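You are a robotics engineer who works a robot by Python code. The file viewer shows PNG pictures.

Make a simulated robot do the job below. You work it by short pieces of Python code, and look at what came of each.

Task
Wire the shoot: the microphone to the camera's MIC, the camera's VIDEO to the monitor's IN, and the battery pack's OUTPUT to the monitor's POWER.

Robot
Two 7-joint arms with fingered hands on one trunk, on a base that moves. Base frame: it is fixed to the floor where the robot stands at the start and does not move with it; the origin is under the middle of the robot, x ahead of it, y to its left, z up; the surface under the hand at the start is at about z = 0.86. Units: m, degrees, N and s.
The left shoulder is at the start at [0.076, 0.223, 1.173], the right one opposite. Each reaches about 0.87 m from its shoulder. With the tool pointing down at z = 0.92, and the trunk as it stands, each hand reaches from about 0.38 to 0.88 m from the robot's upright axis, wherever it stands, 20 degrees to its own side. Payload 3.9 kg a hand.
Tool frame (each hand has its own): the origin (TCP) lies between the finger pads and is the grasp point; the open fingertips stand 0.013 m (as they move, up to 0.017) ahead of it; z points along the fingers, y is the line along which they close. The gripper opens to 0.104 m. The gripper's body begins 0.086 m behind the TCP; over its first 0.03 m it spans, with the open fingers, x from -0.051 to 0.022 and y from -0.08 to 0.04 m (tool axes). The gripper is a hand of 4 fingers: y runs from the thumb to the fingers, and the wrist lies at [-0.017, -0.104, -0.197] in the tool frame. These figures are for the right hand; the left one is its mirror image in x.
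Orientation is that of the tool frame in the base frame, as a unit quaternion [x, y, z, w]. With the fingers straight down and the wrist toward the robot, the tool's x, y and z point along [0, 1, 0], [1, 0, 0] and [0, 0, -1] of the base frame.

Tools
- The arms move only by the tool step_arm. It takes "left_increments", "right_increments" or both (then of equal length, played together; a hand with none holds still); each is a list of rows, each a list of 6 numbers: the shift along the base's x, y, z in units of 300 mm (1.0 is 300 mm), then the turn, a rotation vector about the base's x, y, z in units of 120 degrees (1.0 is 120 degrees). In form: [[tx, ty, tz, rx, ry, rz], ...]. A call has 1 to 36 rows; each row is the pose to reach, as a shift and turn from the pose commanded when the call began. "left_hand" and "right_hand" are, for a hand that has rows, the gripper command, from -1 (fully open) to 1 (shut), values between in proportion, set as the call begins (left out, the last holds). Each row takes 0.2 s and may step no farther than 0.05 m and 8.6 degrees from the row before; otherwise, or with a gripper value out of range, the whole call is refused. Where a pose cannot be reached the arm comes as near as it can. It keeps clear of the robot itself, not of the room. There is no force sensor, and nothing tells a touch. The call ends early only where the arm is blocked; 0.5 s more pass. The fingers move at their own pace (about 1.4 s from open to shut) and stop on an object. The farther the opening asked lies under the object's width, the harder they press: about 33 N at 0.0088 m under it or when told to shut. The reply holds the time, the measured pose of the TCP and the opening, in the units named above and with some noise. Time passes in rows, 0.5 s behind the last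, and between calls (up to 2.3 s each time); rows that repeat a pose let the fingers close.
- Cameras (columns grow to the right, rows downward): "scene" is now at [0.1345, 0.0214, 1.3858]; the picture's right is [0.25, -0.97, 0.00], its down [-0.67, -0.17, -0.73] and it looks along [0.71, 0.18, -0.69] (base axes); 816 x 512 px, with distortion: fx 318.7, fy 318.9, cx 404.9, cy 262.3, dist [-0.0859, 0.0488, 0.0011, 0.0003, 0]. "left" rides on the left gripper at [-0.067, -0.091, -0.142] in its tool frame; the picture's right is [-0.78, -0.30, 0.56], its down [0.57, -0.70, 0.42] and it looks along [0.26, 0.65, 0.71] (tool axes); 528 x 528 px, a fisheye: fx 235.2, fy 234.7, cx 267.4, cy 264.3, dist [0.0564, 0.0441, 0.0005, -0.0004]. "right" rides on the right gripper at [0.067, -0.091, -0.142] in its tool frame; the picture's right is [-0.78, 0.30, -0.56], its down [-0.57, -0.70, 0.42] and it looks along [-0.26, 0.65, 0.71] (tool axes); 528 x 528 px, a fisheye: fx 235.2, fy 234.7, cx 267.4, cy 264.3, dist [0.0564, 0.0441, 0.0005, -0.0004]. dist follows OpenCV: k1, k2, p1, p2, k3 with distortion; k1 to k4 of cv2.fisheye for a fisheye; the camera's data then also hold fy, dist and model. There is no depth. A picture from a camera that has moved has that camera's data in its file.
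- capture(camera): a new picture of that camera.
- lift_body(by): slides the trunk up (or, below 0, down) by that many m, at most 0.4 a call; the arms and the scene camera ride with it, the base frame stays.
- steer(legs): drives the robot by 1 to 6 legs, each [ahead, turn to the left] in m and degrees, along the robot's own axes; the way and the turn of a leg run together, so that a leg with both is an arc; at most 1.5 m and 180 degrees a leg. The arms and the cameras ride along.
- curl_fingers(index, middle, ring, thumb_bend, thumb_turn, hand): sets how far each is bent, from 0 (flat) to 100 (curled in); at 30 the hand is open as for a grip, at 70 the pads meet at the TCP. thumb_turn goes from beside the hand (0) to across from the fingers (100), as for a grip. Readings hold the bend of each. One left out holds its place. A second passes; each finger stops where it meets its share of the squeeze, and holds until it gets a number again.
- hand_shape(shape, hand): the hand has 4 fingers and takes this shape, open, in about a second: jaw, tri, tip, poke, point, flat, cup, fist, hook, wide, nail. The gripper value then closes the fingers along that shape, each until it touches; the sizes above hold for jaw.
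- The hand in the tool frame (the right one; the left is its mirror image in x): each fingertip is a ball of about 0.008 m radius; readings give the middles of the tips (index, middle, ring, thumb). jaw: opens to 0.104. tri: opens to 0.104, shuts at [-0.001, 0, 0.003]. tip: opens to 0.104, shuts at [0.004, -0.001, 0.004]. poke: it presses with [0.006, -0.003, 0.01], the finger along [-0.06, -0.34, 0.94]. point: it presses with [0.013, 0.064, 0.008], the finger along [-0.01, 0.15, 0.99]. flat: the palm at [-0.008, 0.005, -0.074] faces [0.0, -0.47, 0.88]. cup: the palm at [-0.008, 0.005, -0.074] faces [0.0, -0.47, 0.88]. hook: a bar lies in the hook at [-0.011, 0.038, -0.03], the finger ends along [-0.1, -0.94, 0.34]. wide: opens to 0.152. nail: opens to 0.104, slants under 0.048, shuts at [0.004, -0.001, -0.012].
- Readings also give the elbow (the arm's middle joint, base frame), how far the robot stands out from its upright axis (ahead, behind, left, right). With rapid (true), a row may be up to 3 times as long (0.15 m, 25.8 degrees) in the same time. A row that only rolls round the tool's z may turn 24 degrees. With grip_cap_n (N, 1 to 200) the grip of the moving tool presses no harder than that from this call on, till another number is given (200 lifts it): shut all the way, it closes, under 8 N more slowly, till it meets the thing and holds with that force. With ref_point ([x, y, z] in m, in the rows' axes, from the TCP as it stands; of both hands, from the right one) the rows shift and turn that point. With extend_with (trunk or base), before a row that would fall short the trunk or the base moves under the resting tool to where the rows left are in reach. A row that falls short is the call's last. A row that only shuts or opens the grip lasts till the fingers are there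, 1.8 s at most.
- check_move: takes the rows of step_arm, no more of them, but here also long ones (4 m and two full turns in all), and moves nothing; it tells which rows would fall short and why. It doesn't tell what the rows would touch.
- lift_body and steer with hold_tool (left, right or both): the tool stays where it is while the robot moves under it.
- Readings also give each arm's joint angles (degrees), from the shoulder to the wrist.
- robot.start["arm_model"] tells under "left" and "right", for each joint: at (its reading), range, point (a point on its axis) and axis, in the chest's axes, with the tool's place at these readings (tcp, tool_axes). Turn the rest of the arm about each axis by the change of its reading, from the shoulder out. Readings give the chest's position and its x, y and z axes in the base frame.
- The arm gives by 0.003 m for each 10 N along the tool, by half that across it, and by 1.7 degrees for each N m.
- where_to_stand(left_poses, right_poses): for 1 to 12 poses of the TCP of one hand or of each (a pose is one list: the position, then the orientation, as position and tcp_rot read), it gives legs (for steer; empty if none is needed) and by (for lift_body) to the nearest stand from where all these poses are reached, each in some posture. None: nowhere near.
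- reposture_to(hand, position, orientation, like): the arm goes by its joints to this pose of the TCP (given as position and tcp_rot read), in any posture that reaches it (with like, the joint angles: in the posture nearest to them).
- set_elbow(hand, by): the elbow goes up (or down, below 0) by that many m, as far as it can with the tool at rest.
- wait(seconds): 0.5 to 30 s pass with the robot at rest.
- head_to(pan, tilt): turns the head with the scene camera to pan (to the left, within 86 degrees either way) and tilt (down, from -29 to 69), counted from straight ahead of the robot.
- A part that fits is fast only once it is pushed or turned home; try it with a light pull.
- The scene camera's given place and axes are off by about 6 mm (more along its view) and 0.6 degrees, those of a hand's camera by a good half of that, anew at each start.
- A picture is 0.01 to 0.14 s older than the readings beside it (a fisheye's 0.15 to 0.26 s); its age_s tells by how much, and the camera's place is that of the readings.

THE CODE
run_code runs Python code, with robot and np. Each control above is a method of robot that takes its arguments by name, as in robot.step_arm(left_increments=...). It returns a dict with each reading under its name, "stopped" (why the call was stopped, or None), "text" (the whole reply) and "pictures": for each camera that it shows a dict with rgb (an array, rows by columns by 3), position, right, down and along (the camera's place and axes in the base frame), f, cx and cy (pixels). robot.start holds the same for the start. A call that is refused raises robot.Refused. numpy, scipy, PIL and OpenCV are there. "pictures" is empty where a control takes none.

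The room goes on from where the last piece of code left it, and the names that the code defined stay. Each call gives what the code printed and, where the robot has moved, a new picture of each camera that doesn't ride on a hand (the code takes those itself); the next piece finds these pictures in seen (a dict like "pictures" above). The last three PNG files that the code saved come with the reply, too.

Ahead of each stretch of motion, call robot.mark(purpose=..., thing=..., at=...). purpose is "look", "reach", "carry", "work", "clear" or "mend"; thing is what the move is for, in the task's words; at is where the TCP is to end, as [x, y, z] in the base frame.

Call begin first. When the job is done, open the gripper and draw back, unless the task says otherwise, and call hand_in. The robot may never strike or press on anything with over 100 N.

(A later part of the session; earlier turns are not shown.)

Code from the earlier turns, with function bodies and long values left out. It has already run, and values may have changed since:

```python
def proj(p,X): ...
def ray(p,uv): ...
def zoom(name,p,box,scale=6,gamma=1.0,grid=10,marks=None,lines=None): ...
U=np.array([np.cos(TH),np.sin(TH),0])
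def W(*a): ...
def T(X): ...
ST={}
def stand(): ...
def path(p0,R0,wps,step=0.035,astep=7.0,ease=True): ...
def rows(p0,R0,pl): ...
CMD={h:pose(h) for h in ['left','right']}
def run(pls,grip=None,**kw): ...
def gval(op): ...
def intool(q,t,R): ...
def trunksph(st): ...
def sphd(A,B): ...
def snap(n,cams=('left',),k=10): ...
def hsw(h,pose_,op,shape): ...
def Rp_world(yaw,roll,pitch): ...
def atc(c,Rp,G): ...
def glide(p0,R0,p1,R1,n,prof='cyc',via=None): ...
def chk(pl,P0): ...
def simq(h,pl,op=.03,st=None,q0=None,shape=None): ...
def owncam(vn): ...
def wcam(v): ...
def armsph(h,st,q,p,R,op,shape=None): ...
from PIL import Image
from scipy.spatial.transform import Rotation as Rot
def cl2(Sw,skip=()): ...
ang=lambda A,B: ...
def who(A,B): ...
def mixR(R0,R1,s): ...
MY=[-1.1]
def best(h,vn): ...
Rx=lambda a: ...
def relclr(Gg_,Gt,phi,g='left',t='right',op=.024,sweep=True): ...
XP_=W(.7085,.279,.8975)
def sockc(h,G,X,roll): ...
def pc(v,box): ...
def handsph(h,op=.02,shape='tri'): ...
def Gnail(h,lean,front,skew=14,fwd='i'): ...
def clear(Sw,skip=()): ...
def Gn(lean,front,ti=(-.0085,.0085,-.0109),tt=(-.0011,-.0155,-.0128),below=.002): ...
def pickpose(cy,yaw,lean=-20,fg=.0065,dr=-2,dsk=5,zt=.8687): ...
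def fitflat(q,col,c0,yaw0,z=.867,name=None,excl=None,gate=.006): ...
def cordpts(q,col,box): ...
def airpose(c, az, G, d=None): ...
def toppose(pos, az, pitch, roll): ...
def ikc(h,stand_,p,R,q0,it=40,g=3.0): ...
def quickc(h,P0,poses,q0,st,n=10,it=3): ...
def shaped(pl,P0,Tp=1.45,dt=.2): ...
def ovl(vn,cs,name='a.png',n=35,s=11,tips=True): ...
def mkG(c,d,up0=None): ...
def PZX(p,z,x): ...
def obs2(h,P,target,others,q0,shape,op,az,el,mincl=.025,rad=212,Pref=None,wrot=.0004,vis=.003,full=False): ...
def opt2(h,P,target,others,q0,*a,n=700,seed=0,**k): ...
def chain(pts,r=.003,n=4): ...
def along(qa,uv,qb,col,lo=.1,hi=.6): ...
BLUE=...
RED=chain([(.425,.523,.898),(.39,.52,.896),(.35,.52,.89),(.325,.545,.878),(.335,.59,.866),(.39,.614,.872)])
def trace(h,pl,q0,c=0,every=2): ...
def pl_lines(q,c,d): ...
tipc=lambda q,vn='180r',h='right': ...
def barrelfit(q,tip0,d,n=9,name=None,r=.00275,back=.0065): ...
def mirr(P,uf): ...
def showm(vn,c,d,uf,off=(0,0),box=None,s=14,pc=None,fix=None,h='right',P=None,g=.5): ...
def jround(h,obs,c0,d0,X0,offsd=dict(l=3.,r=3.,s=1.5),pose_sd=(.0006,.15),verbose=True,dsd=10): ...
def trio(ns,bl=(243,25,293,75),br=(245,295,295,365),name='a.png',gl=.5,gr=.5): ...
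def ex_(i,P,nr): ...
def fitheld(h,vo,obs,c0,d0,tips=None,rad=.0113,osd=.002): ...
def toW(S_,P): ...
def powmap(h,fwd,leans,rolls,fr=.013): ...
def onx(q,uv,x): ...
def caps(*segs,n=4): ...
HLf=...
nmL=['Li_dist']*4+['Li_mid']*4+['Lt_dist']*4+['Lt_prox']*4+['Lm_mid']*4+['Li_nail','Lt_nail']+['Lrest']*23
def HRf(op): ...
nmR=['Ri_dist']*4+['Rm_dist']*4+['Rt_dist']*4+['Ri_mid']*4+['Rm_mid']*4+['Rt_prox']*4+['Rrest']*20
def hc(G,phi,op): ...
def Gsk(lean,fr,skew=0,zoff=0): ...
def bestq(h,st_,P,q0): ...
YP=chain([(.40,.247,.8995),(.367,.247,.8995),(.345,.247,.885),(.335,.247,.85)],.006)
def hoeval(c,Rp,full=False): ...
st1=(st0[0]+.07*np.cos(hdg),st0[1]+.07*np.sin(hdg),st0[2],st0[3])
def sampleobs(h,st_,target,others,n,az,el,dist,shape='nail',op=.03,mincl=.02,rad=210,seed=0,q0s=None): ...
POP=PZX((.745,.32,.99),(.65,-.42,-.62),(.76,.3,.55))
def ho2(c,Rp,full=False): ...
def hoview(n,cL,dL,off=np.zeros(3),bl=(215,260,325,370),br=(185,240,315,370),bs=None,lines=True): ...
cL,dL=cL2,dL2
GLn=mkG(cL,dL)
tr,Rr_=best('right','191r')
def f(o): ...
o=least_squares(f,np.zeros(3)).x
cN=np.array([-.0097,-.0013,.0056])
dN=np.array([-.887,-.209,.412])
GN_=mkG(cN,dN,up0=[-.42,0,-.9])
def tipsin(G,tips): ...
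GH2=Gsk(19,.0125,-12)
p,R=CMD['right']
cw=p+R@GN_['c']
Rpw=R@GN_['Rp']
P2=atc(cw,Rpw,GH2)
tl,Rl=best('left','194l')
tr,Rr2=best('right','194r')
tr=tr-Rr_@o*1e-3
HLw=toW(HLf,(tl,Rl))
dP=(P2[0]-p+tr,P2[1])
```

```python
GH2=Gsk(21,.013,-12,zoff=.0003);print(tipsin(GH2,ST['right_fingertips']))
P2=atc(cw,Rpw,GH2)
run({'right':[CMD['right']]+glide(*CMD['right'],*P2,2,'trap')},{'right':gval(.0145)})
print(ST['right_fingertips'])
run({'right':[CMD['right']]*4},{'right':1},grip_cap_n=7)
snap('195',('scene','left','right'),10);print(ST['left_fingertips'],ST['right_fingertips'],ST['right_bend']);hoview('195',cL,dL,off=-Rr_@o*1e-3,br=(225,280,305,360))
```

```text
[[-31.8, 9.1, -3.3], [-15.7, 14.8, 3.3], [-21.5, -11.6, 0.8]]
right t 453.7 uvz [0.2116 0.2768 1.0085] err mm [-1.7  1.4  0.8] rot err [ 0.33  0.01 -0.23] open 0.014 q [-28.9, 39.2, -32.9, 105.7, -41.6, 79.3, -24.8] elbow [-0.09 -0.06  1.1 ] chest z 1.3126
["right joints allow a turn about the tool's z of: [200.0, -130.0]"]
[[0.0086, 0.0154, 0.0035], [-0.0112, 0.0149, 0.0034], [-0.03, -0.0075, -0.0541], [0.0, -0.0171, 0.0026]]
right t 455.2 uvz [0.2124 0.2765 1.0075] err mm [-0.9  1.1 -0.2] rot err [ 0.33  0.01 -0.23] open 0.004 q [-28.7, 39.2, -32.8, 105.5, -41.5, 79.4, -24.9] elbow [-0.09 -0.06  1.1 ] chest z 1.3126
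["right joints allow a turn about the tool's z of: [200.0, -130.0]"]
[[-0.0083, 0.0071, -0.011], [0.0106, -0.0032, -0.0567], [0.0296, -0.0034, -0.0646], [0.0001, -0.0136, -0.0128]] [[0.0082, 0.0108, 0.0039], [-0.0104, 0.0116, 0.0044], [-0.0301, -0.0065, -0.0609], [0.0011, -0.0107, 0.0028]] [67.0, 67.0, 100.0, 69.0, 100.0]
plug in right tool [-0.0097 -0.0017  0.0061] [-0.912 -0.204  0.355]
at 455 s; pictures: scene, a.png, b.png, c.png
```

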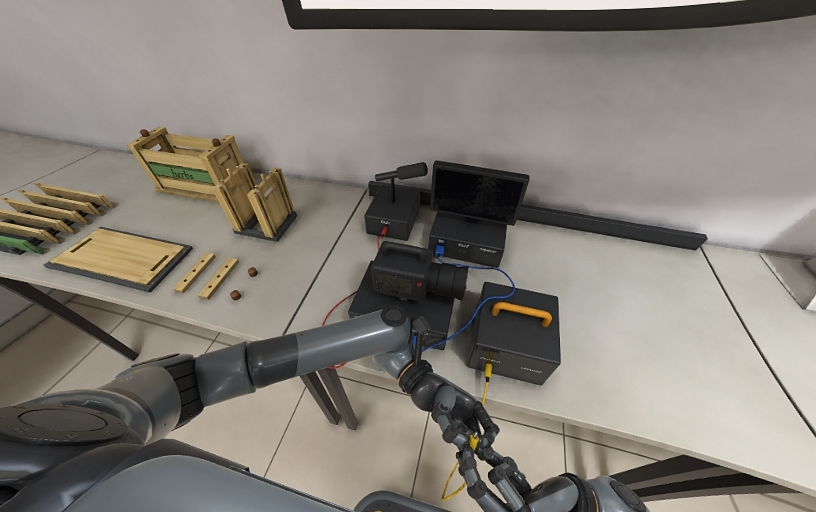

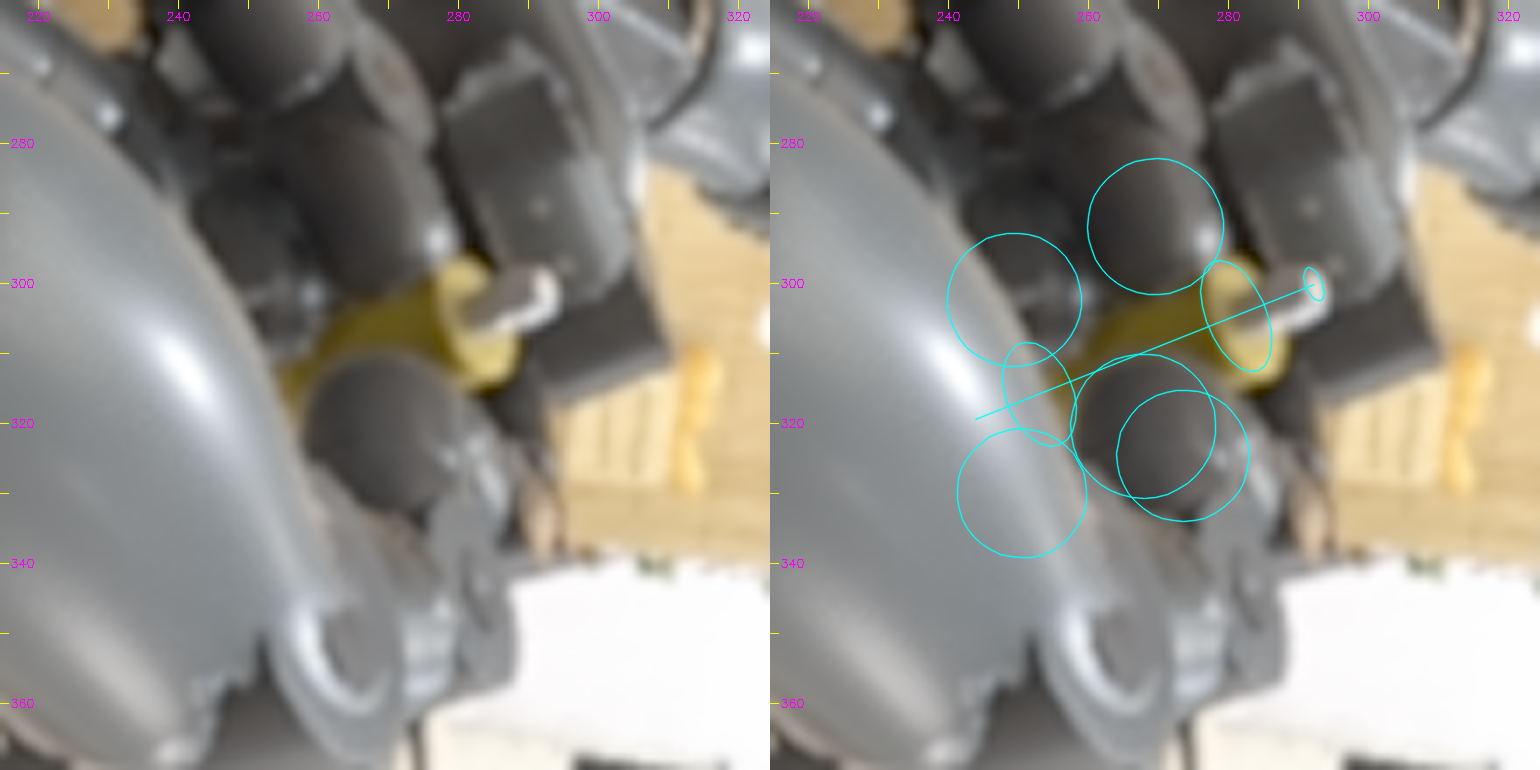

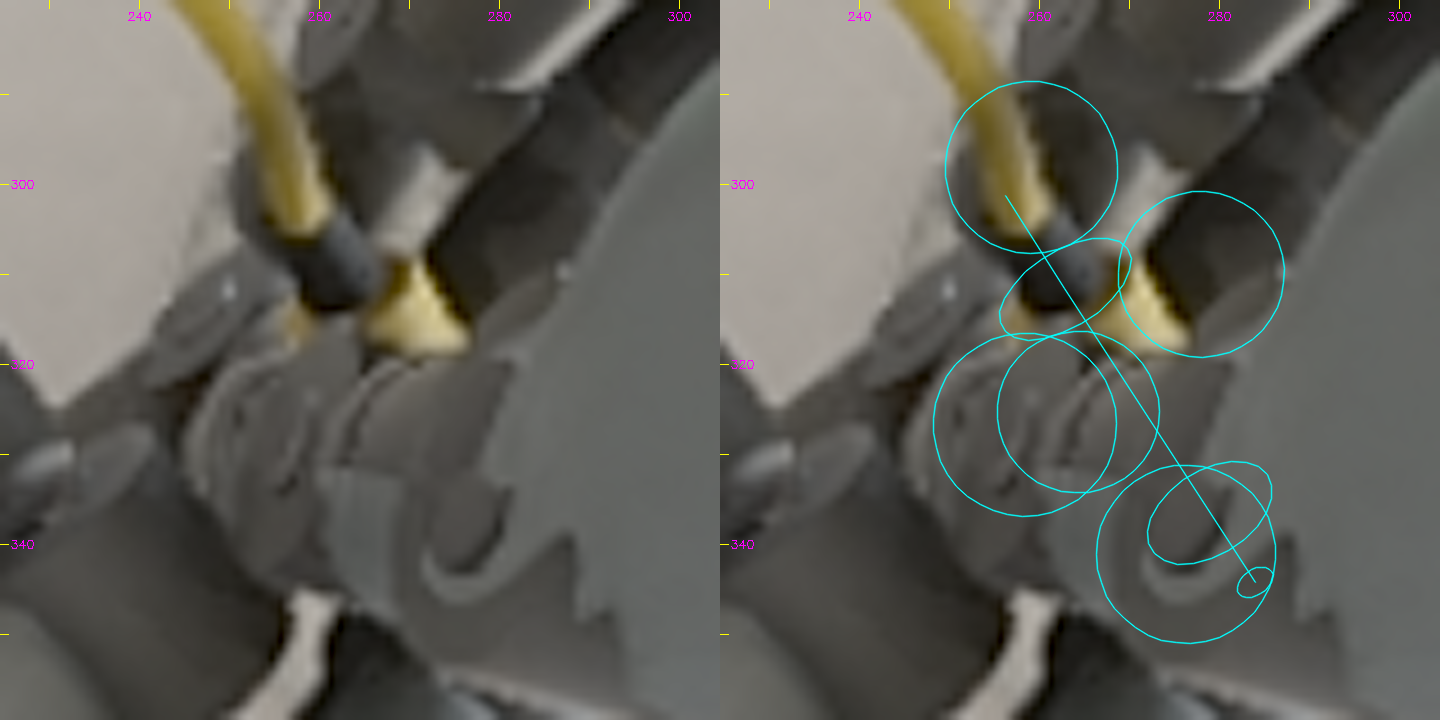

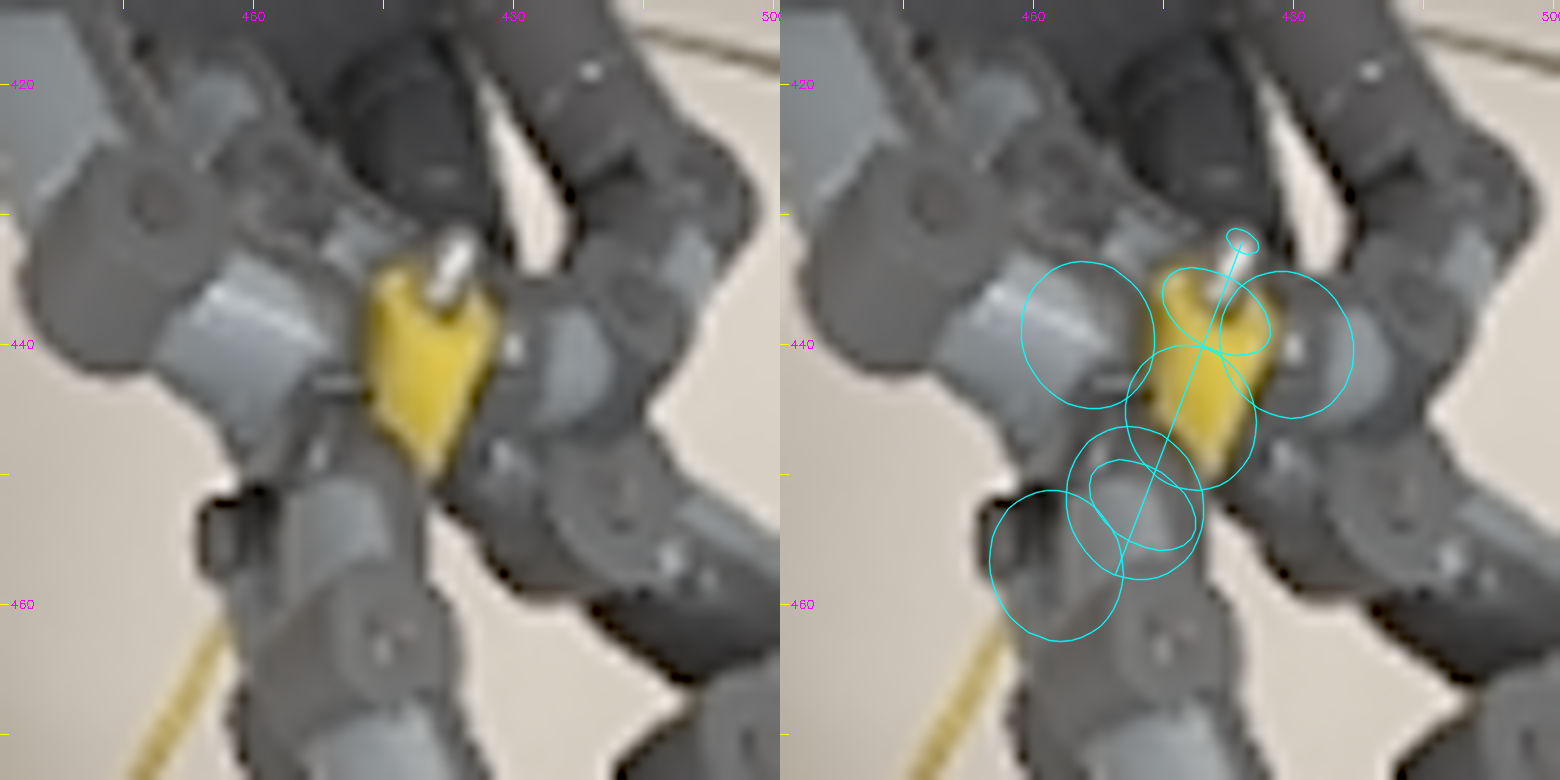

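```python
tl,Rl=best('left','195l');tr,Rr2=best('right','195r');tr=tr-Rr_@o*1e-3
HRw=toW(HRf(.009),(tr,Rr2));cw=tl+Rl@cL;dw=Rl@dL
PLUG=np.array([np.r_[cw+s*dw,.006] for s in np.linspace(-.011,.011,8)]+[np.r_[cw+s*dw,.003] for s in(.015,.018,.021)])
def HLopen(k):
    S=HLf.copy();S[0:4,1]+=np.linspace(k,.85*k,4);S[4:8,1]+=np.linspace(.85*k,.4*k,4);S[8:12,1]-=np.linspace(k,.85*k,4)*.8;S[12:16,1]-=np.linspace(.85*k,.3*k,4)*.8;S[20,1]+=k;S[21,1]-=.8*k;return S
Rpl=Rl@GLn['Rp']
for k in(.004,.008):
  for dirn in([1,0,0],[1,0,.5],[1,0,1],[1,.3,.7],[1,-.3,.7],[.5,0,1]):
    v_=Rpl@(np.array(dirn,float)/np.linalg.norm(dirn))
    print(k,dirn,[(float(who(toW(HLopen(k),(tl+s*v_,Rl)),HRw)[0]),float(who(toW(HLopen(k),(tl+s*v_,Rl)),PLUG)[0])) for s in(0,.004,.008,.014,.022,.035)])
```

```text
0.004 [1, 0, 0] [(-1.6, 1.1), (2.1, 1.2), (2.6, 1.3), (4.7, 3.3), (9.3, 5.4), (12.2, 13.7)]
0.004 [1, 0, 0.5] [(-1.6, 1.1), (2.4, 1.8), (5.9, 1.8), (9.7, 3.6), (15.8, 7.1), (26.3, 15.6)]
0.004 [1, 0, 1] [(-1.6, 1.1), (2.1, 1.8), (5.8, 2.2), (10.6, 4.1), (17.2, 9.4), (29.0, 19.0)]
0.004 [1, 0.3, 0.7] [(-1.6, 1.1), (2.1, 0.8), (5.9, 0.0), (11.5, 0.8), (18.1, 4.4), (29.8, 13.1)]
0.004 [1, -0.3, 0.7] [(-1.6, 1.1), (2.2, 2.3), (5.8, 1.4), (10.1, 2.3), (15.6, 5.2), (26.2, 14.1)]
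0.004 [0.5, 0, 1] [(-1.6, 1.1), (1.4, 1.9), (4.3, 2.6), (7.8, 5.3), (13.7, 10.7), (23.8, 21.9)]
0.008 [1, 0, 0] [(-2.3, 4.0), (1.5, 4.0), (2.6, 4.3), (4.7, 6.3), (9.3, 8.4), (12.2, 16.2)]
0.008 [1, 0, 0.5] [(-2.3, 4.0), (1.6, 4.6), (5.6, 5.0), (9.7, 6.6), (15.8, 9.9), (26.3, 17.9)]
0.008 [1, 0, 1] [(-2.3, 4.0), (1.3, 4.9), (5.0, 5.2), (10.5, 7.0), (17.4, 11.8), (28.9, 20.8)]
0.008 [1, 0.3, 0.7] [(-2.3, 4.0), (1.5, 3.9), (5.4, 3.1), (11.3, 3.6), (18.1, 6.5), (29.8, 14.3)]
0.008 [1, -0.3, 0.7] [(-2.3, 4.0), (1.3, 5.7), (5.1, 5.2), (10.1, 5.3), (15.6, 7.9), (26.2, 14.8)]
0.008 [0.5, 0, 1] [(-2.3, 4.0), (0.7, 4.9), (3.8, 5.5), (7.8, 7.7), (13.8, 12.7), (23.8, 23.4)]
at 455 s; pictures: none, as the robot has not moved
```

```python
G3=mkG([-.0097,-.0016,.0061],[-.912,-.204,.355],up0=[-.36,0,-.93])
vsep=Rpl@(np.array([1,0,.8])/np.hypot(1,.8));print(T(vsep))
st=stand();pl0,Rl0=CMD['left'];pr0,Rr0=CMD['right']
PLs=(pl0+.022*vsep,Rl0);PRs=(pr0-.018*vsep,Rr0)
sL=[CMD['left']]*2+glide(pl0,Rl0,*PLs,4,'trap');sR=[CMD['right']]*2+glide(pr0,Rr0,*PRs,4,'trap')
SL,qL=simq('left',sL,op=.016,shape='nail');SR,qR=simq('right',sR,op=.008,shape='trik');print(sphd(SL[-1],np.vstack([BLUE,RED])),sphd(SR[-1][:-4],trunksph(st)))
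for roll in(-10,-5,0,5):
    w={}
    for back in(0,.015,.03):
        P=atc(XP_-(.0135+back)*U,Rp_world(0,roll,0),G3)
        for k,v in cl2(hsw('right',P,.008,'trik')).items():
            if v[0]<min(.02,w.get(k,(99,))[0]*1e-3): w[k]=(round(v[0]*1e3),v[1])
    P=atc(XP_-.0075*U,Rp_world(0,roll,0),G3);q,e=bestq('right',st1,P,[46,30,-51,56,-87,52,80]);print(roll,w,q.round(),round(e,4))
```

```text
[0.94093384 0.15114273 0.30298412]
left 6 rows err 0.0000 margin 30 q [ 19.  37. -49. 101. 134. -76.  35.] elbow [0.16 0.69 1.09] {'cam': (0.023, 5, 30)}
right 6 rows err 0.0001 margin 35 q [-31.  40. -33. 106. -42.  80. -27.] elbow [-0.09 -0.07  1.11] {}
0.035880430852251365 0.04754674824956873
-10 {'bat': (1, 27), 'mon': (10, 10)} [ 46.  26. -48.  43. -69.  55.  63.] 0.0001
-5 {'mon': (9, 15), 'bat': (12, 27)} [ 48.  27. -51.  45. -73.  54.  68.] 0.0001
0 {'mon': (8, 15)} [ 50.  27. -53.  46. -78.  53.  74.] 0.0001
5 {'mon': (6, 15)} [ 53.  28. -56.  47. -82.  53.  79.] 0.0001
at 455 s; pictures: none, as the robot has not moved
```

```python
robot.mark(purpose='clear',thing="the power lead's second plug (left hand lets go)",at=PLs[0].round(4).tolist())
run({'left':sL,'right':sR},{'left':gval(.017)})
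snap('196',('scene','left','right'),12);print(ST['left_fingertips'],ST['right_fingertips'],ST['right_bend'])
tr,Rr2=best('right','196r');ims=[]
for q,bx in[(owncam('196r'),(240,285,300,345)),(intool(wcam('196l'),tr,Rr2),None),(intool(wcam('196s'),tr,Rr2),None)]:
    if bx is None: u,v=proj(q,G3['c'])[0].astype(int);n_=35 if q['cam']=='left' else 21;bx=(u-n_,v-n_,u+n_,v+n_)
    s=840//(bx[3]-bx[1]);ims.append(np.hstack([zoom(None,q,bx,s,.6,grid=10),zoom(None,q,bx,s,.6,lines=pl_lines(q,G3['c'],G3['Rp'][:,0])+tipc(q,'196r'))]))
for nm,im in zip('abc',ims): Image.fromarray(im).save(nm+'.png')
```

```text
left t 457.7 uvz [0.2327 0.2762 1.0275] err mm [-2.1 -0.2  1.4] rot err [-0.15 -0.19 -0.03] open 0.0186 q [20.0, 38.0, -50.2, 101.7, 134.4, -75.2, 35.0] elbow [0.16 0.7  1.1 ] chest z 1.3126
right t 457.7 uvz [0.1966 0.273  1.0034] err mm [0.2 0.3 1.1] rot err [ 0.21 -0.08 -0.23] open 0.0033 q [-31.1, 39.9, -33.0, 105.8, -42.0, 80.3, -26.9] elbow [-0.09 -0.07  1.11] chest z 1.3126
["left joints allow a turn about the tool's z of: [100.0, -110.0]", "right joints allow a turn about the tool's z of: [200.0, -120.0]"]
[[-0.0094, 0.0163, -0.011], [0.0113, -0.0029, -0.0443], [0.0295, -0.0069, -0.054], [-0.0004, -0.0175, -0.0134]] [[0.0083, 0.0098, 0.0043], [-0.0109, 0.0113, 0.0039], [-0.0305, -0.004, -0.064], [-0.0002, -0.0108, 0.0027]] [67.0, 67.0, 100.0, 69.0, 100.0]
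at 458 s; pictures: scene, a.png, b.png, c.png
```

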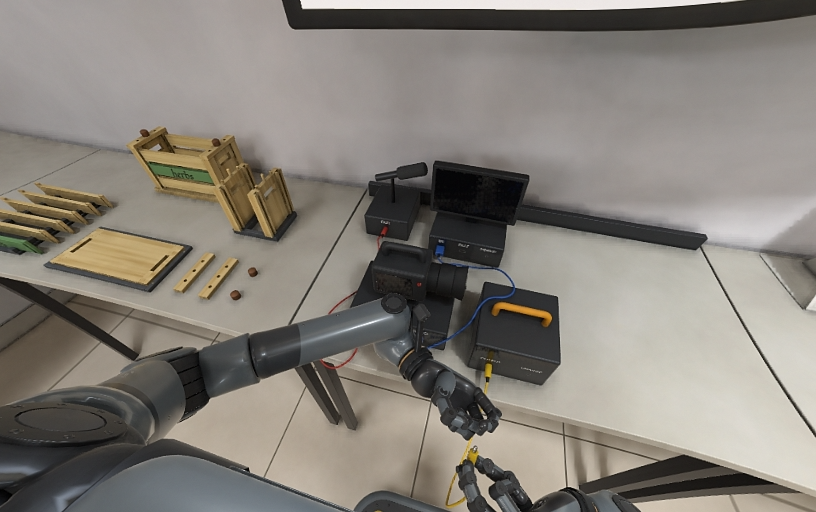

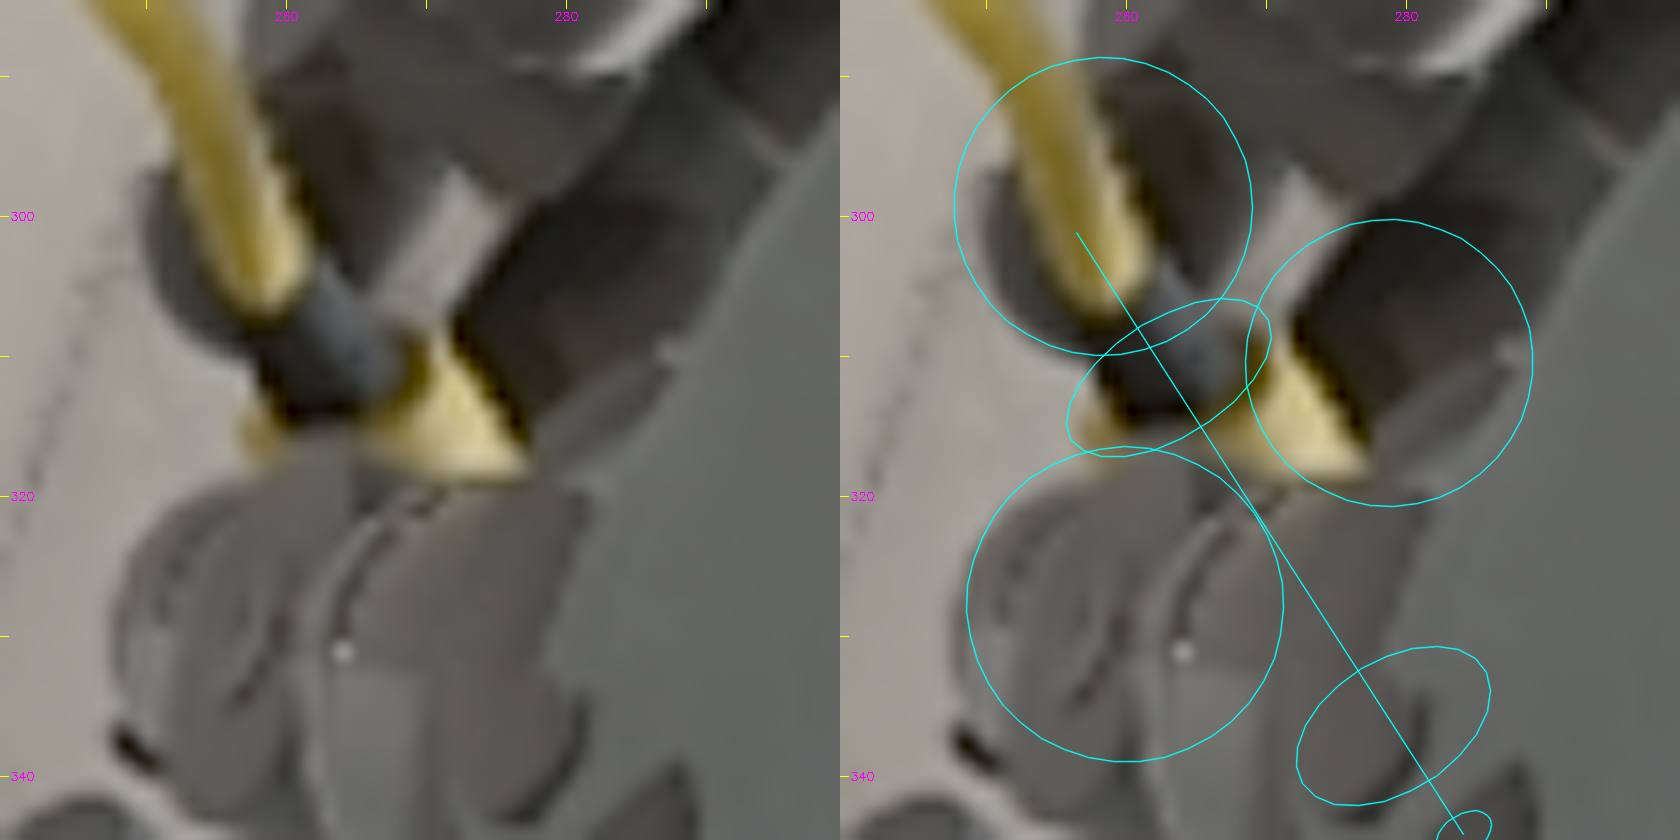

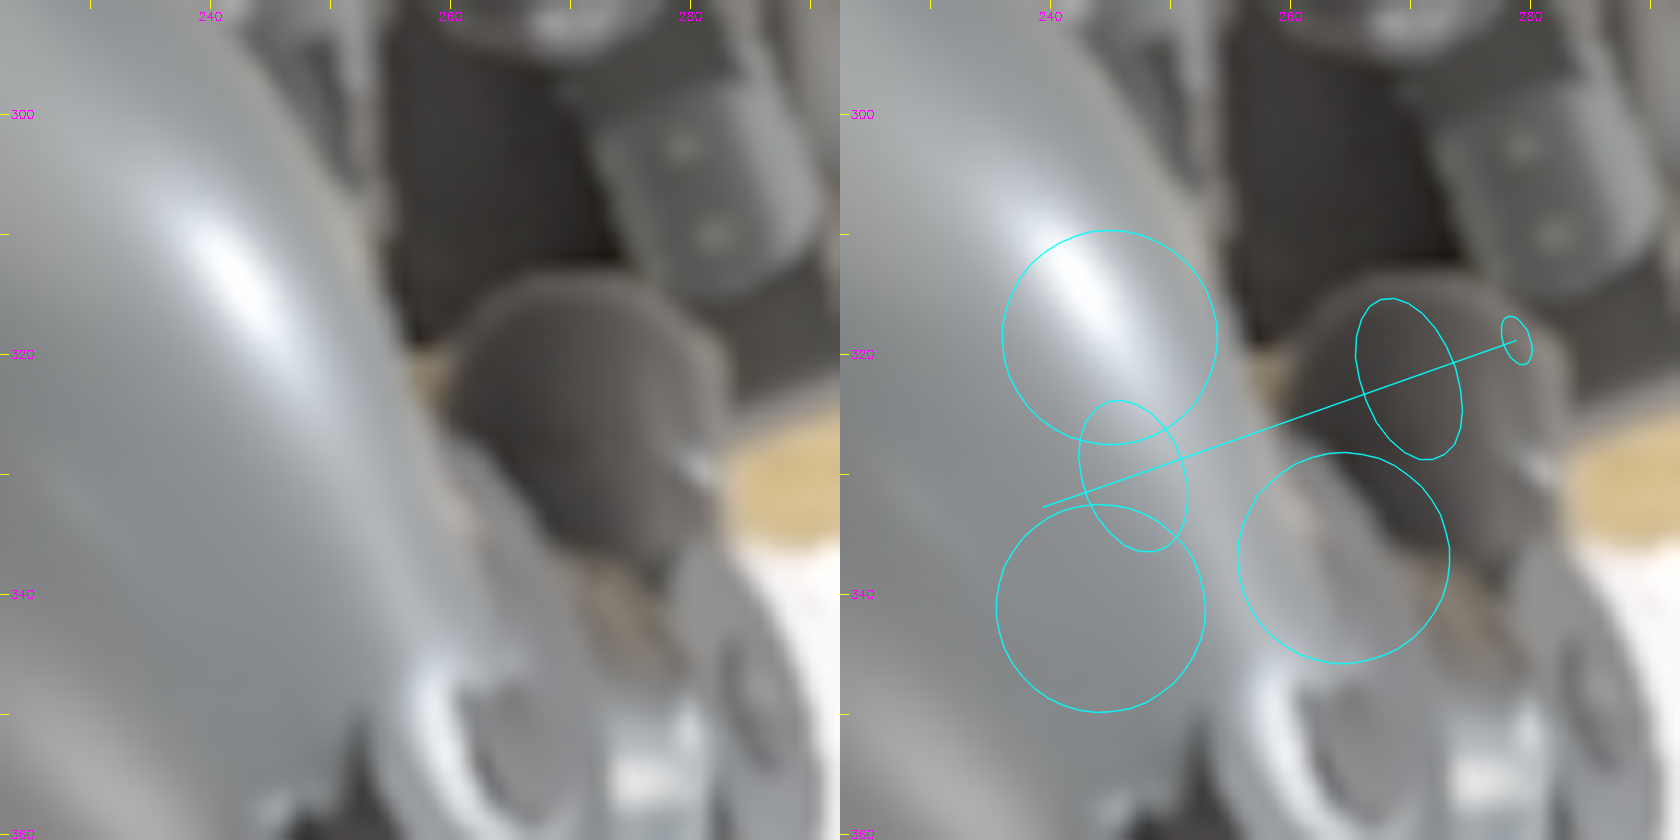

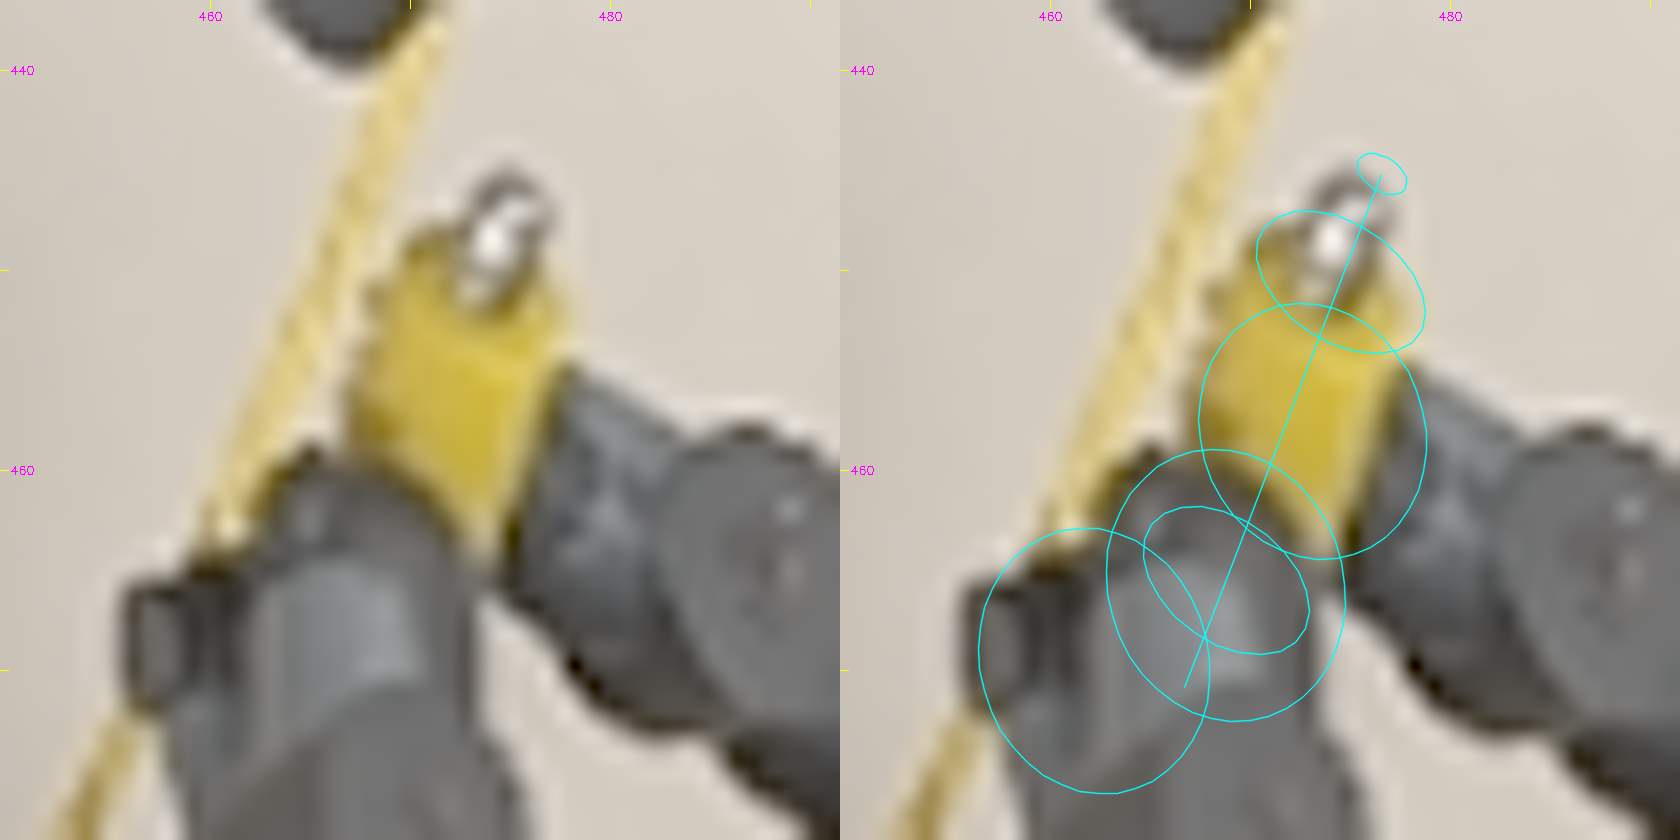

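```python
G3=mkG([-.0095,-.0016,.0062],[-.90,-.204,.385],up0=[-.39,0,-.92])
q6=wcam('196s');q1=wcam('171l');qr=wcam('173r')
zoom('a.png',q6,(420,235,540,345),8,.7,grid=10,lines=[proj(q6,BLUE[:,:3])]);zoom('b.png',q1,(310,380,450,500),7,.7,grid=10,lines=[proj(q1,BLUE[:,:3])]);zoom('c.png',qr,(380,140,528,250),7,.7,grid=10,lines=[proj(qr,BLUE[:,:3])])
```

```text
at 458 s; pictures: a.png, b.png, c.png
```

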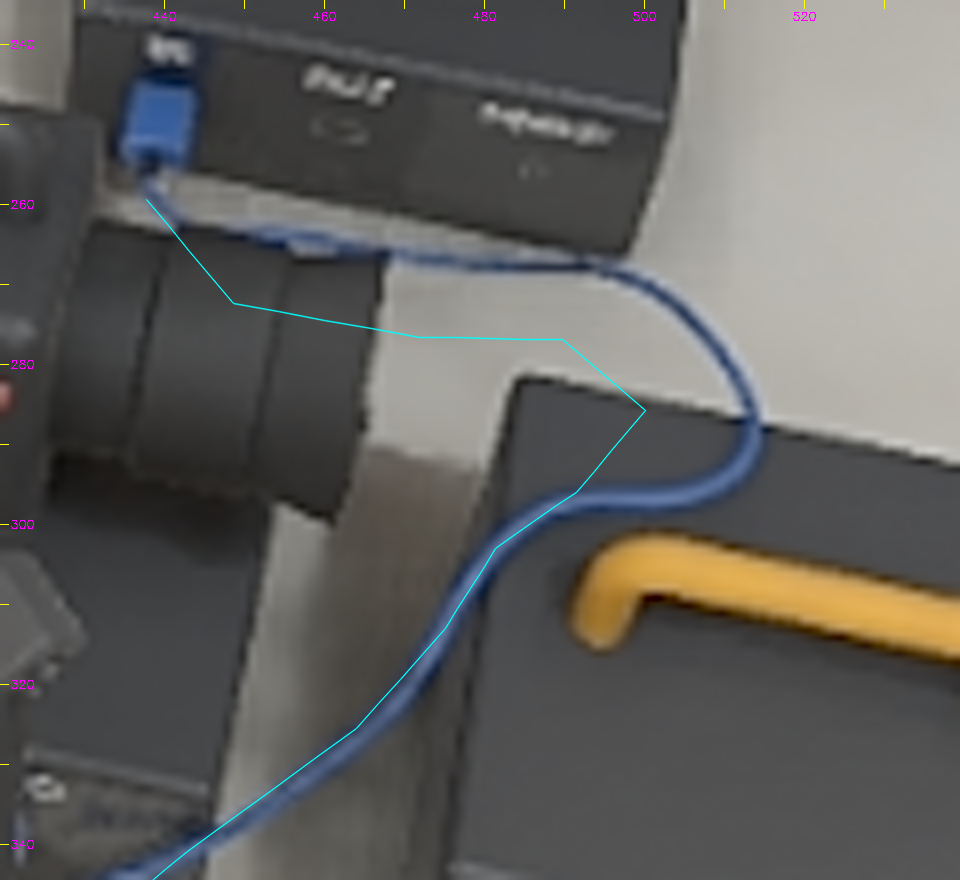

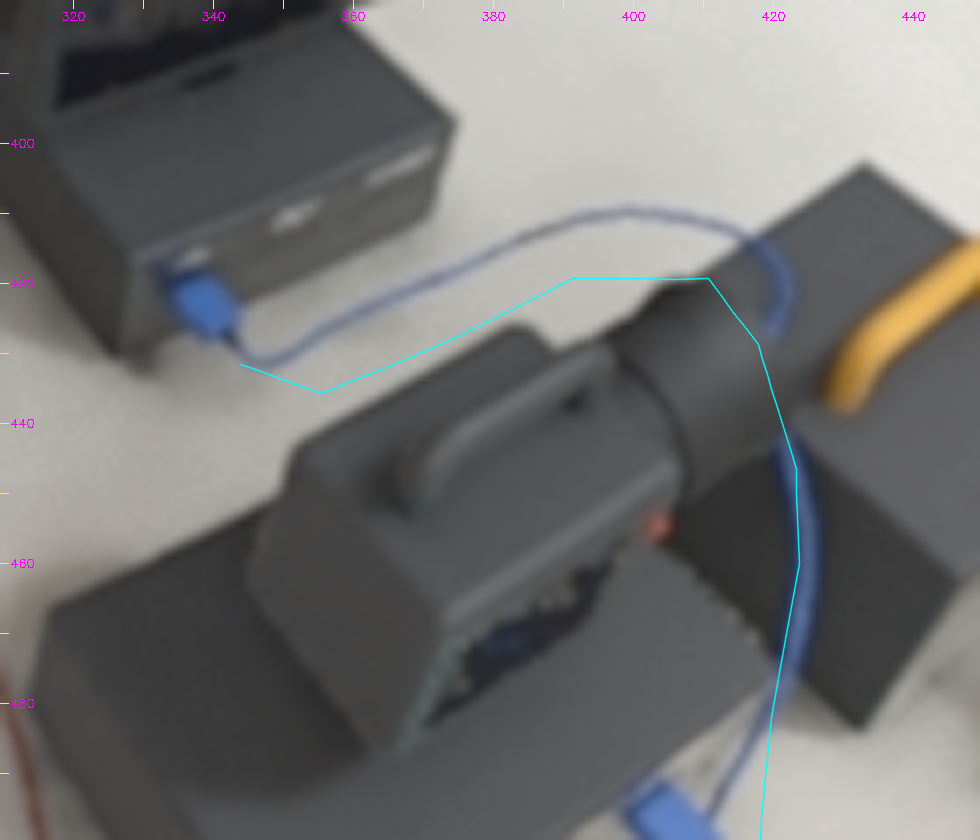

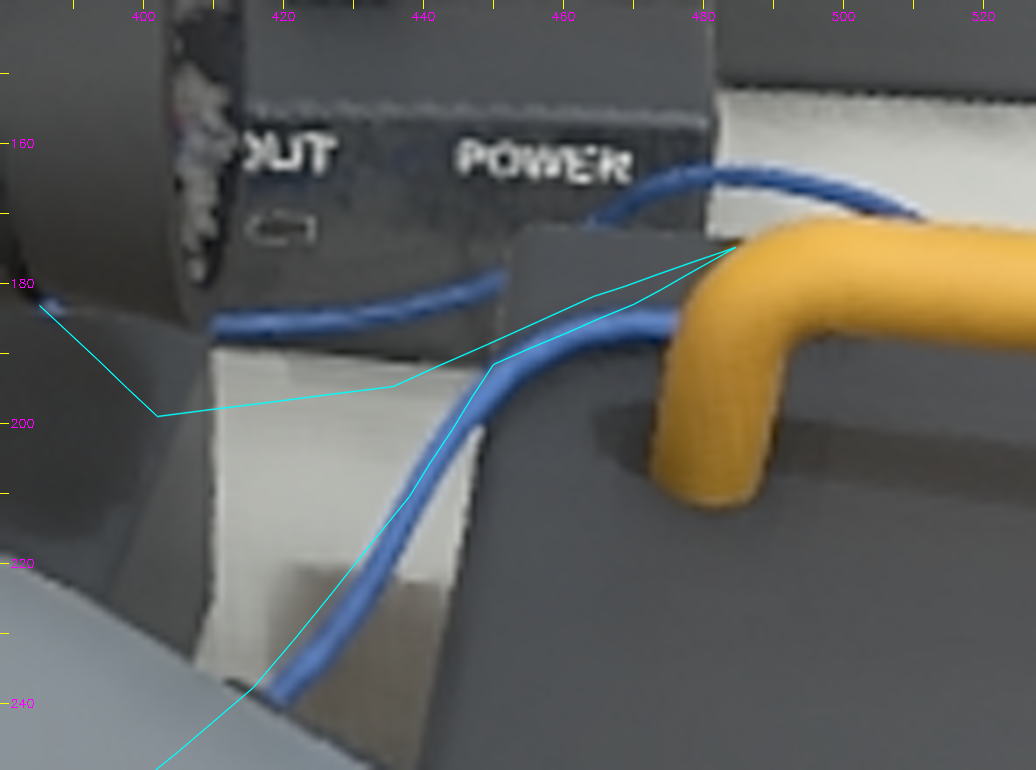

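```python
def polydist(P,poly):
    poly=np.array(poly,float);a=poly[:-1];b=poly[1:];t=np.clip(((P[:,None]-a)*(b-a)).sum(-1)/((b-a)**2).sum(-1),0,1);return np.linalg.norm(P[:,None]-(a+t[...,None]*(b-a)),axis=2).min(1)
pl171=[(344,430.5),(348,431.3),(353,429),(358,425.5),(365,422),(375,418),(385,413),(393,410.5),(400,409.8),(408,411),(415,413),(420,416.5),(422,421),(420,427)]
pl173=[(386,183),(398,186),(410,186),(425,185.3),(440,182.5),(452,179),(465,171),(474,166),(484,164.5),(497,166),(510,170),(520,175),(515,182),(495,185),(476,185.5),(462,187.5),(450,195),(440,208),(432,224),(419,239)]
B2=[]
for uv in[(438,258),(442,262),(452,263.8),(462,265.3),(472,266.8),(482,267.4),(492,267.6),(500,270),(507,276),(512,283),(514,289),(511,294),(504,296.5),(494,297),(486,300),(480,306),(474,316),(467,325)]:
    r=ray(q6,uv)[0];zs=np.arange(.862,1.0,.001);P=q6['position']+np.outer((zs-q6['position'][2])/r[2],r)
    d1=polydist(proj(q1,P),pl171);d2=polydist(proj(qr,P),pl173);s=np.minimum(d1,6 if uv[1]<294 else 0)**2*2+d2**2;j=s.argmin();B2.append(T(P[j]));print(uv,T(P[j]).round(3),d1[j].round(1),d2[j].round(1))
```

```text
(438, 258) [0.674 0.405 0.891] 1.0 1.4
(442, 262) [0.662 0.392 0.892] 0.4 0.2
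(452, 263.8) [0.666 0.366 0.888] 0.1 0.0
(462, 265.3) [0.666 0.34  0.89 ] 0.3 0.4
(472, 266.8) [0.659 0.314 0.9  ] 0.5 0.2
(482, 267.4) [0.651 0.29  0.913] 0.2 0.2
(492, 267.6) [0.636 0.268 0.936] 0.1 0.0
(500, 270) [0.617 0.251 0.953] 0.1 0.1
(507, 276) [0.594 0.236 0.963] 0.4 0.3
(512, 283) [0.571 0.226 0.969] 0.2 0.0
(514, 289) [0.551 0.222 0.974] 0.8 0.7
(511, 294) [0.543 0.226 0.966] 1.0 0.1
(504, 296.5) [0.531 0.241 0.968] 0.4 0.0
(494, 297) [0.523 0.261 0.969] 2.1 0.0
(486, 300) [0.493 0.28  0.993] 8.0 0.1
(480, 306) [0.473 0.29  0.996] 15.1 0.0
(474, 316) [0.472 0.296 0.959] 22.2 0.2
(467, 325) [0.456 0.306 0.946] 31.5 0.2
at 458 s; pictures: none, as the robot has not moved
```

```python
BLUE=chain([(.395,.402,.898),(.383,.40,.894),(.39,.385,.893),(.408,.365,.90),(.425,.348,.914),(.456,.306,.946),(.477,.295,.963),(.498,.282,.972),(.523,.261,.971),(.543,.226,.97),(.571,.226,.969),(.594,.236,.963),(.617,.251,.953),(.636,.268,.936),(.651,.29,.913),(.659,.314,.9),(.666,.34,.89),(.666,.366,.888),(.662,.392,.892),(.674,.405,.894)],.0025)
BLUE2=np.vstack([BLUE,chain([(.71,.405,.897),(.68,.405,.897)],.012)])
st0=stand();hdg=np.radians(st0[2]);AH=.09;st1=(st0[0]+AH*np.cos(hdg),st0[1]+AH*np.sin(hdg),st0[2],st0[3]);MY[0]=-1.2
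ROLL=0;RpP=Rp_world(-1.2,ROLL,0)
PP1=atc(XP_-(.0135+.0115)*U,RpP,G3);PP0=atc(XP_-.0135*U,RpP,G3);qP=bestq('right',st1,PP1,[46,30,-51,56,-87,52,80])[0];print(qP.round())
for g in(0,.012,.02): print(g,who(hsw('right',atc(XP_-(.0135+g)*U,RpP,G3),.008,'trik'),BLUE))
othP=np.vstack([armsph('right',st1,qP,*PP1,.008,'trik'),BLUE2]);seat=hsw('right',PP0,.008,'trik')
st=st1;OP=[]
def obs3(P,q0,full=False):
    s,q=obs2('left',P,XP_,othP,q0,'nail',.012,(50,66),(10,42),mincl=.02,vis=.004,full=full,rad=205)
    return s+10*max(0,.02-sphd(hsw('left',P,.012,'nail'),seat)),q
for sd,P in enumerate([POP,PZX((.744,.34,1.002),(.79,-.36,-.49),(.6,.32,.73)),PZX((.72,.286,.995),(.27,-.81,-.52),(.96,.23,.14))]):
    rs=np.random.RandomState(sd);b,q=obs3(P,[40,30,-40,75,108,-28,-100])
    for i in range(600):
        s=[1.3,.6,.3][i//200];P2=(P[0]+rs.randn(3)*.008*s,Rot.from_rotvec(rs.randn(3)*.06*s).as_matrix()@P[1]);e,q2=obs3(P2,q)
        if e<b: b,P,q=e,P2,q2
    obs3(P,q,True);OP.append((P,q))
st=st0
```

```text
[ 44.  34. -53.  62. -83.  48.  81.]
0 (np.float64(-0.2), 1, 58)
0.012 (np.float64(-9.5), 1, 57)
0.02 (np.float64(-5.5), 1, 57)
tcp [0.745 0.313 1.01 ] z [ 0.65 -0.69 -0.32] x [0.7  0.39 0.6 ] D 0.187 az 64 el 16 off 65 [438. 300.] q [  33.   12.   -7.   61.  119.  -60. -133.] ce 0.020 co 0.040 rot None {}
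tcp [0.754 0.279 1.037] z [ 0.85 -0.39 -0.36] x [0.46 0.22 0.86] D 0.179 az 56 el 34 off 62 [469. 242.] q [  34.   28.  -37.   87.  100.  -20. -116.] ce 0.020 co 0.028 rot None {}
tcp [0.748 0.313 1.024] z [ 0.63 -0.72 -0.3 ] x [0.74 0.43 0.52] D 0.185 az 64 el 19 off 65 [462. 321.] q [  33.   11.   -4.   59.  121.  -61. -130.] ce 0.020 co 0.053 rot None {}
at 458 s; pictures: none, as the robot has not moved
```

```python
POb=OP[1][0];pl0,Rl0=CMD['left'];pr0,Rr0=CMD['right'];dS=AH*np.array([np.cos(hdg),np.sin(hdg),0])
print(ang(Rl0,POb[1]),T(Rot.from_matrix(POb[1]@Rl0.T).as_rotvec(degrees=True)),ang(Rr0,PP1[1]))
L1=(W(.47,.40,1.17),mixR(Rl0,POb[1],.8));R1=(W(.36,.275,1.075),PP1[1])
pL=path(pl0,Rl0,[(W(.275,.32,1.09),mixR(Rl0,POb[1],.12)),(W(.37,.39,1.16),mixR(Rl0,POb[1],.45)),L1],step=.035,astep=7.8)
pR=[CMD['right']]*3+path(pr0,Rr0,[(W(.24,.255,1.04),mixR(Rr0,PP1[1],.45)),R1],step=.02,astep=6)
n=max(len(pL),len(pR));print(len(pL),len(pR));pL+=[pL[-1]]*(n-len(pL));pR+=[pR[-1]]*(n-len(pR))
print(chk(pL,CMD['left']),chk(pR,CMD['right']));SL,qL1=simq('left',pL,op=.017,shape='nail');SR,qR1=simq('right',pR,op=.008,shape='trik')
print([round(float(sphd(a,b)),3) for a,b in zip(SL,SR)],'cords',min(sphd(s,np.vstack([BLUE,RED,YP])) for s in SL),min(sphd(s,np.vstack([BLUE,RED,YP])) for s in SR))
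trace('left',pL,ST['left_joint angles'],every=4)
print(robot.check_move(left_increments=rows(*CMD['left'],pL),right_increments=rows(*CMD['right'],pR))['text'])
# drive
for s in(.5,1):
    sts=(st0[0]+s*dS[0],st0[1]+s*dS[1],st0[2],st0[3])
    for h,P,q,sh in[('left',L1,qL1,'nail'),('right',R1,qR1,'trik')]: print(h,{k:round(v[0],3) for k,v in cl2(armsph(h,sts,q,P[0]+s*dS,P[1],.01,sh)).items() if v[0]<.05})
```

```text
170.9024630860222 [  8.81964465 170.40134652   9.65644141] 83.45158644206747
20 19
(np.float64(0.033), np.float64(7.5)) (np.float64(0.019), np.float64(5.8))
left 20 rows err 0.0000 margin 1 q [ -2.  58. -12. 128. 163. -25. 170.] elbow [0.06 0.79 1.16] {'cam': (0.023, 0, 30), 'cambody': (-0.004, 6, 27)}
right 20 rows err 0.0000 margin 4 q [ 43.  73. -50. 129. -92.  46. 129.] elbow [ 0.19 -0.15  1.27] {}
[0.035, 0.048, 0.068, 0.085, 0.096, 0.108, 0.118, 0.128, 0.132, 0.134, 0.134, 0.132, 0.124, 0.114, 0.103, 0.091, 0.078, 0.074, 0.072, 0.073] cords 0.04403155965735208 0.1451901610489552
0 [0.24 0.28 1.04] [ 18.  38. -47. 102. 136. -77.  39.] e 0.000 elb [0.16 0.7  1.09] wr [0.38 0.45 0.98]
4 [0.3  0.34 1.11] [  5.  34. -26. 104. 143. -87.  72.] e 0.000 elb [0.09 0.69 1.07] wr [0.39 0.51 1.  ]
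8 [0.35 0.38 1.15] [ -6.  30. -12. 110. 147. -82. 105.] e 0.000 elb [0.04 0.68 1.06] wr [0.36 0.56 1.02]
12 [0.4  0.4  1.16] [-12.  31.  -7. 118. 149. -65. 134.] e 0.000 elb [0.01 0.69 1.06] wr [0.34 0.58 1.04]
16 [0.45 0.4  1.17] [ -9.  48.  -9. 126. 157. -39. 158.] e 0.000 elb [0.03 0.75 1.11] wr [0.33 0.58 1.1 ]
19 [0.47 0.4  1.17] [ -2.  58. -12. 128. 163. -25. 170.] e 0.000 elb [0.06 0.79 1.16] wr [0.34 0.58 1.13]
every row is in reach
left fingertips at the last pose, as now bent (base frame): [[0.534, 0.265, 1.162], [0.52, 0.305, 1.172], [0.515, 0.319, 1.188], [0.554, 0.292, 1.164]]
right fingertips at the last pose, as now bent (base frame): [[0.411, 0.188, 1.068], [0.429, 0.188, 1.076], [0.418, 0.173, 1.146], [0.417, 0.167, 1.072]]
left {'cambody': np.float64(0.018), 'camhandle': np.float64(0.049)}
right {}
left {'cambody': np.float64(0.003), 'camhandle': np.float64(0.016)}
right {}
at 458 s; pictures: scene
```

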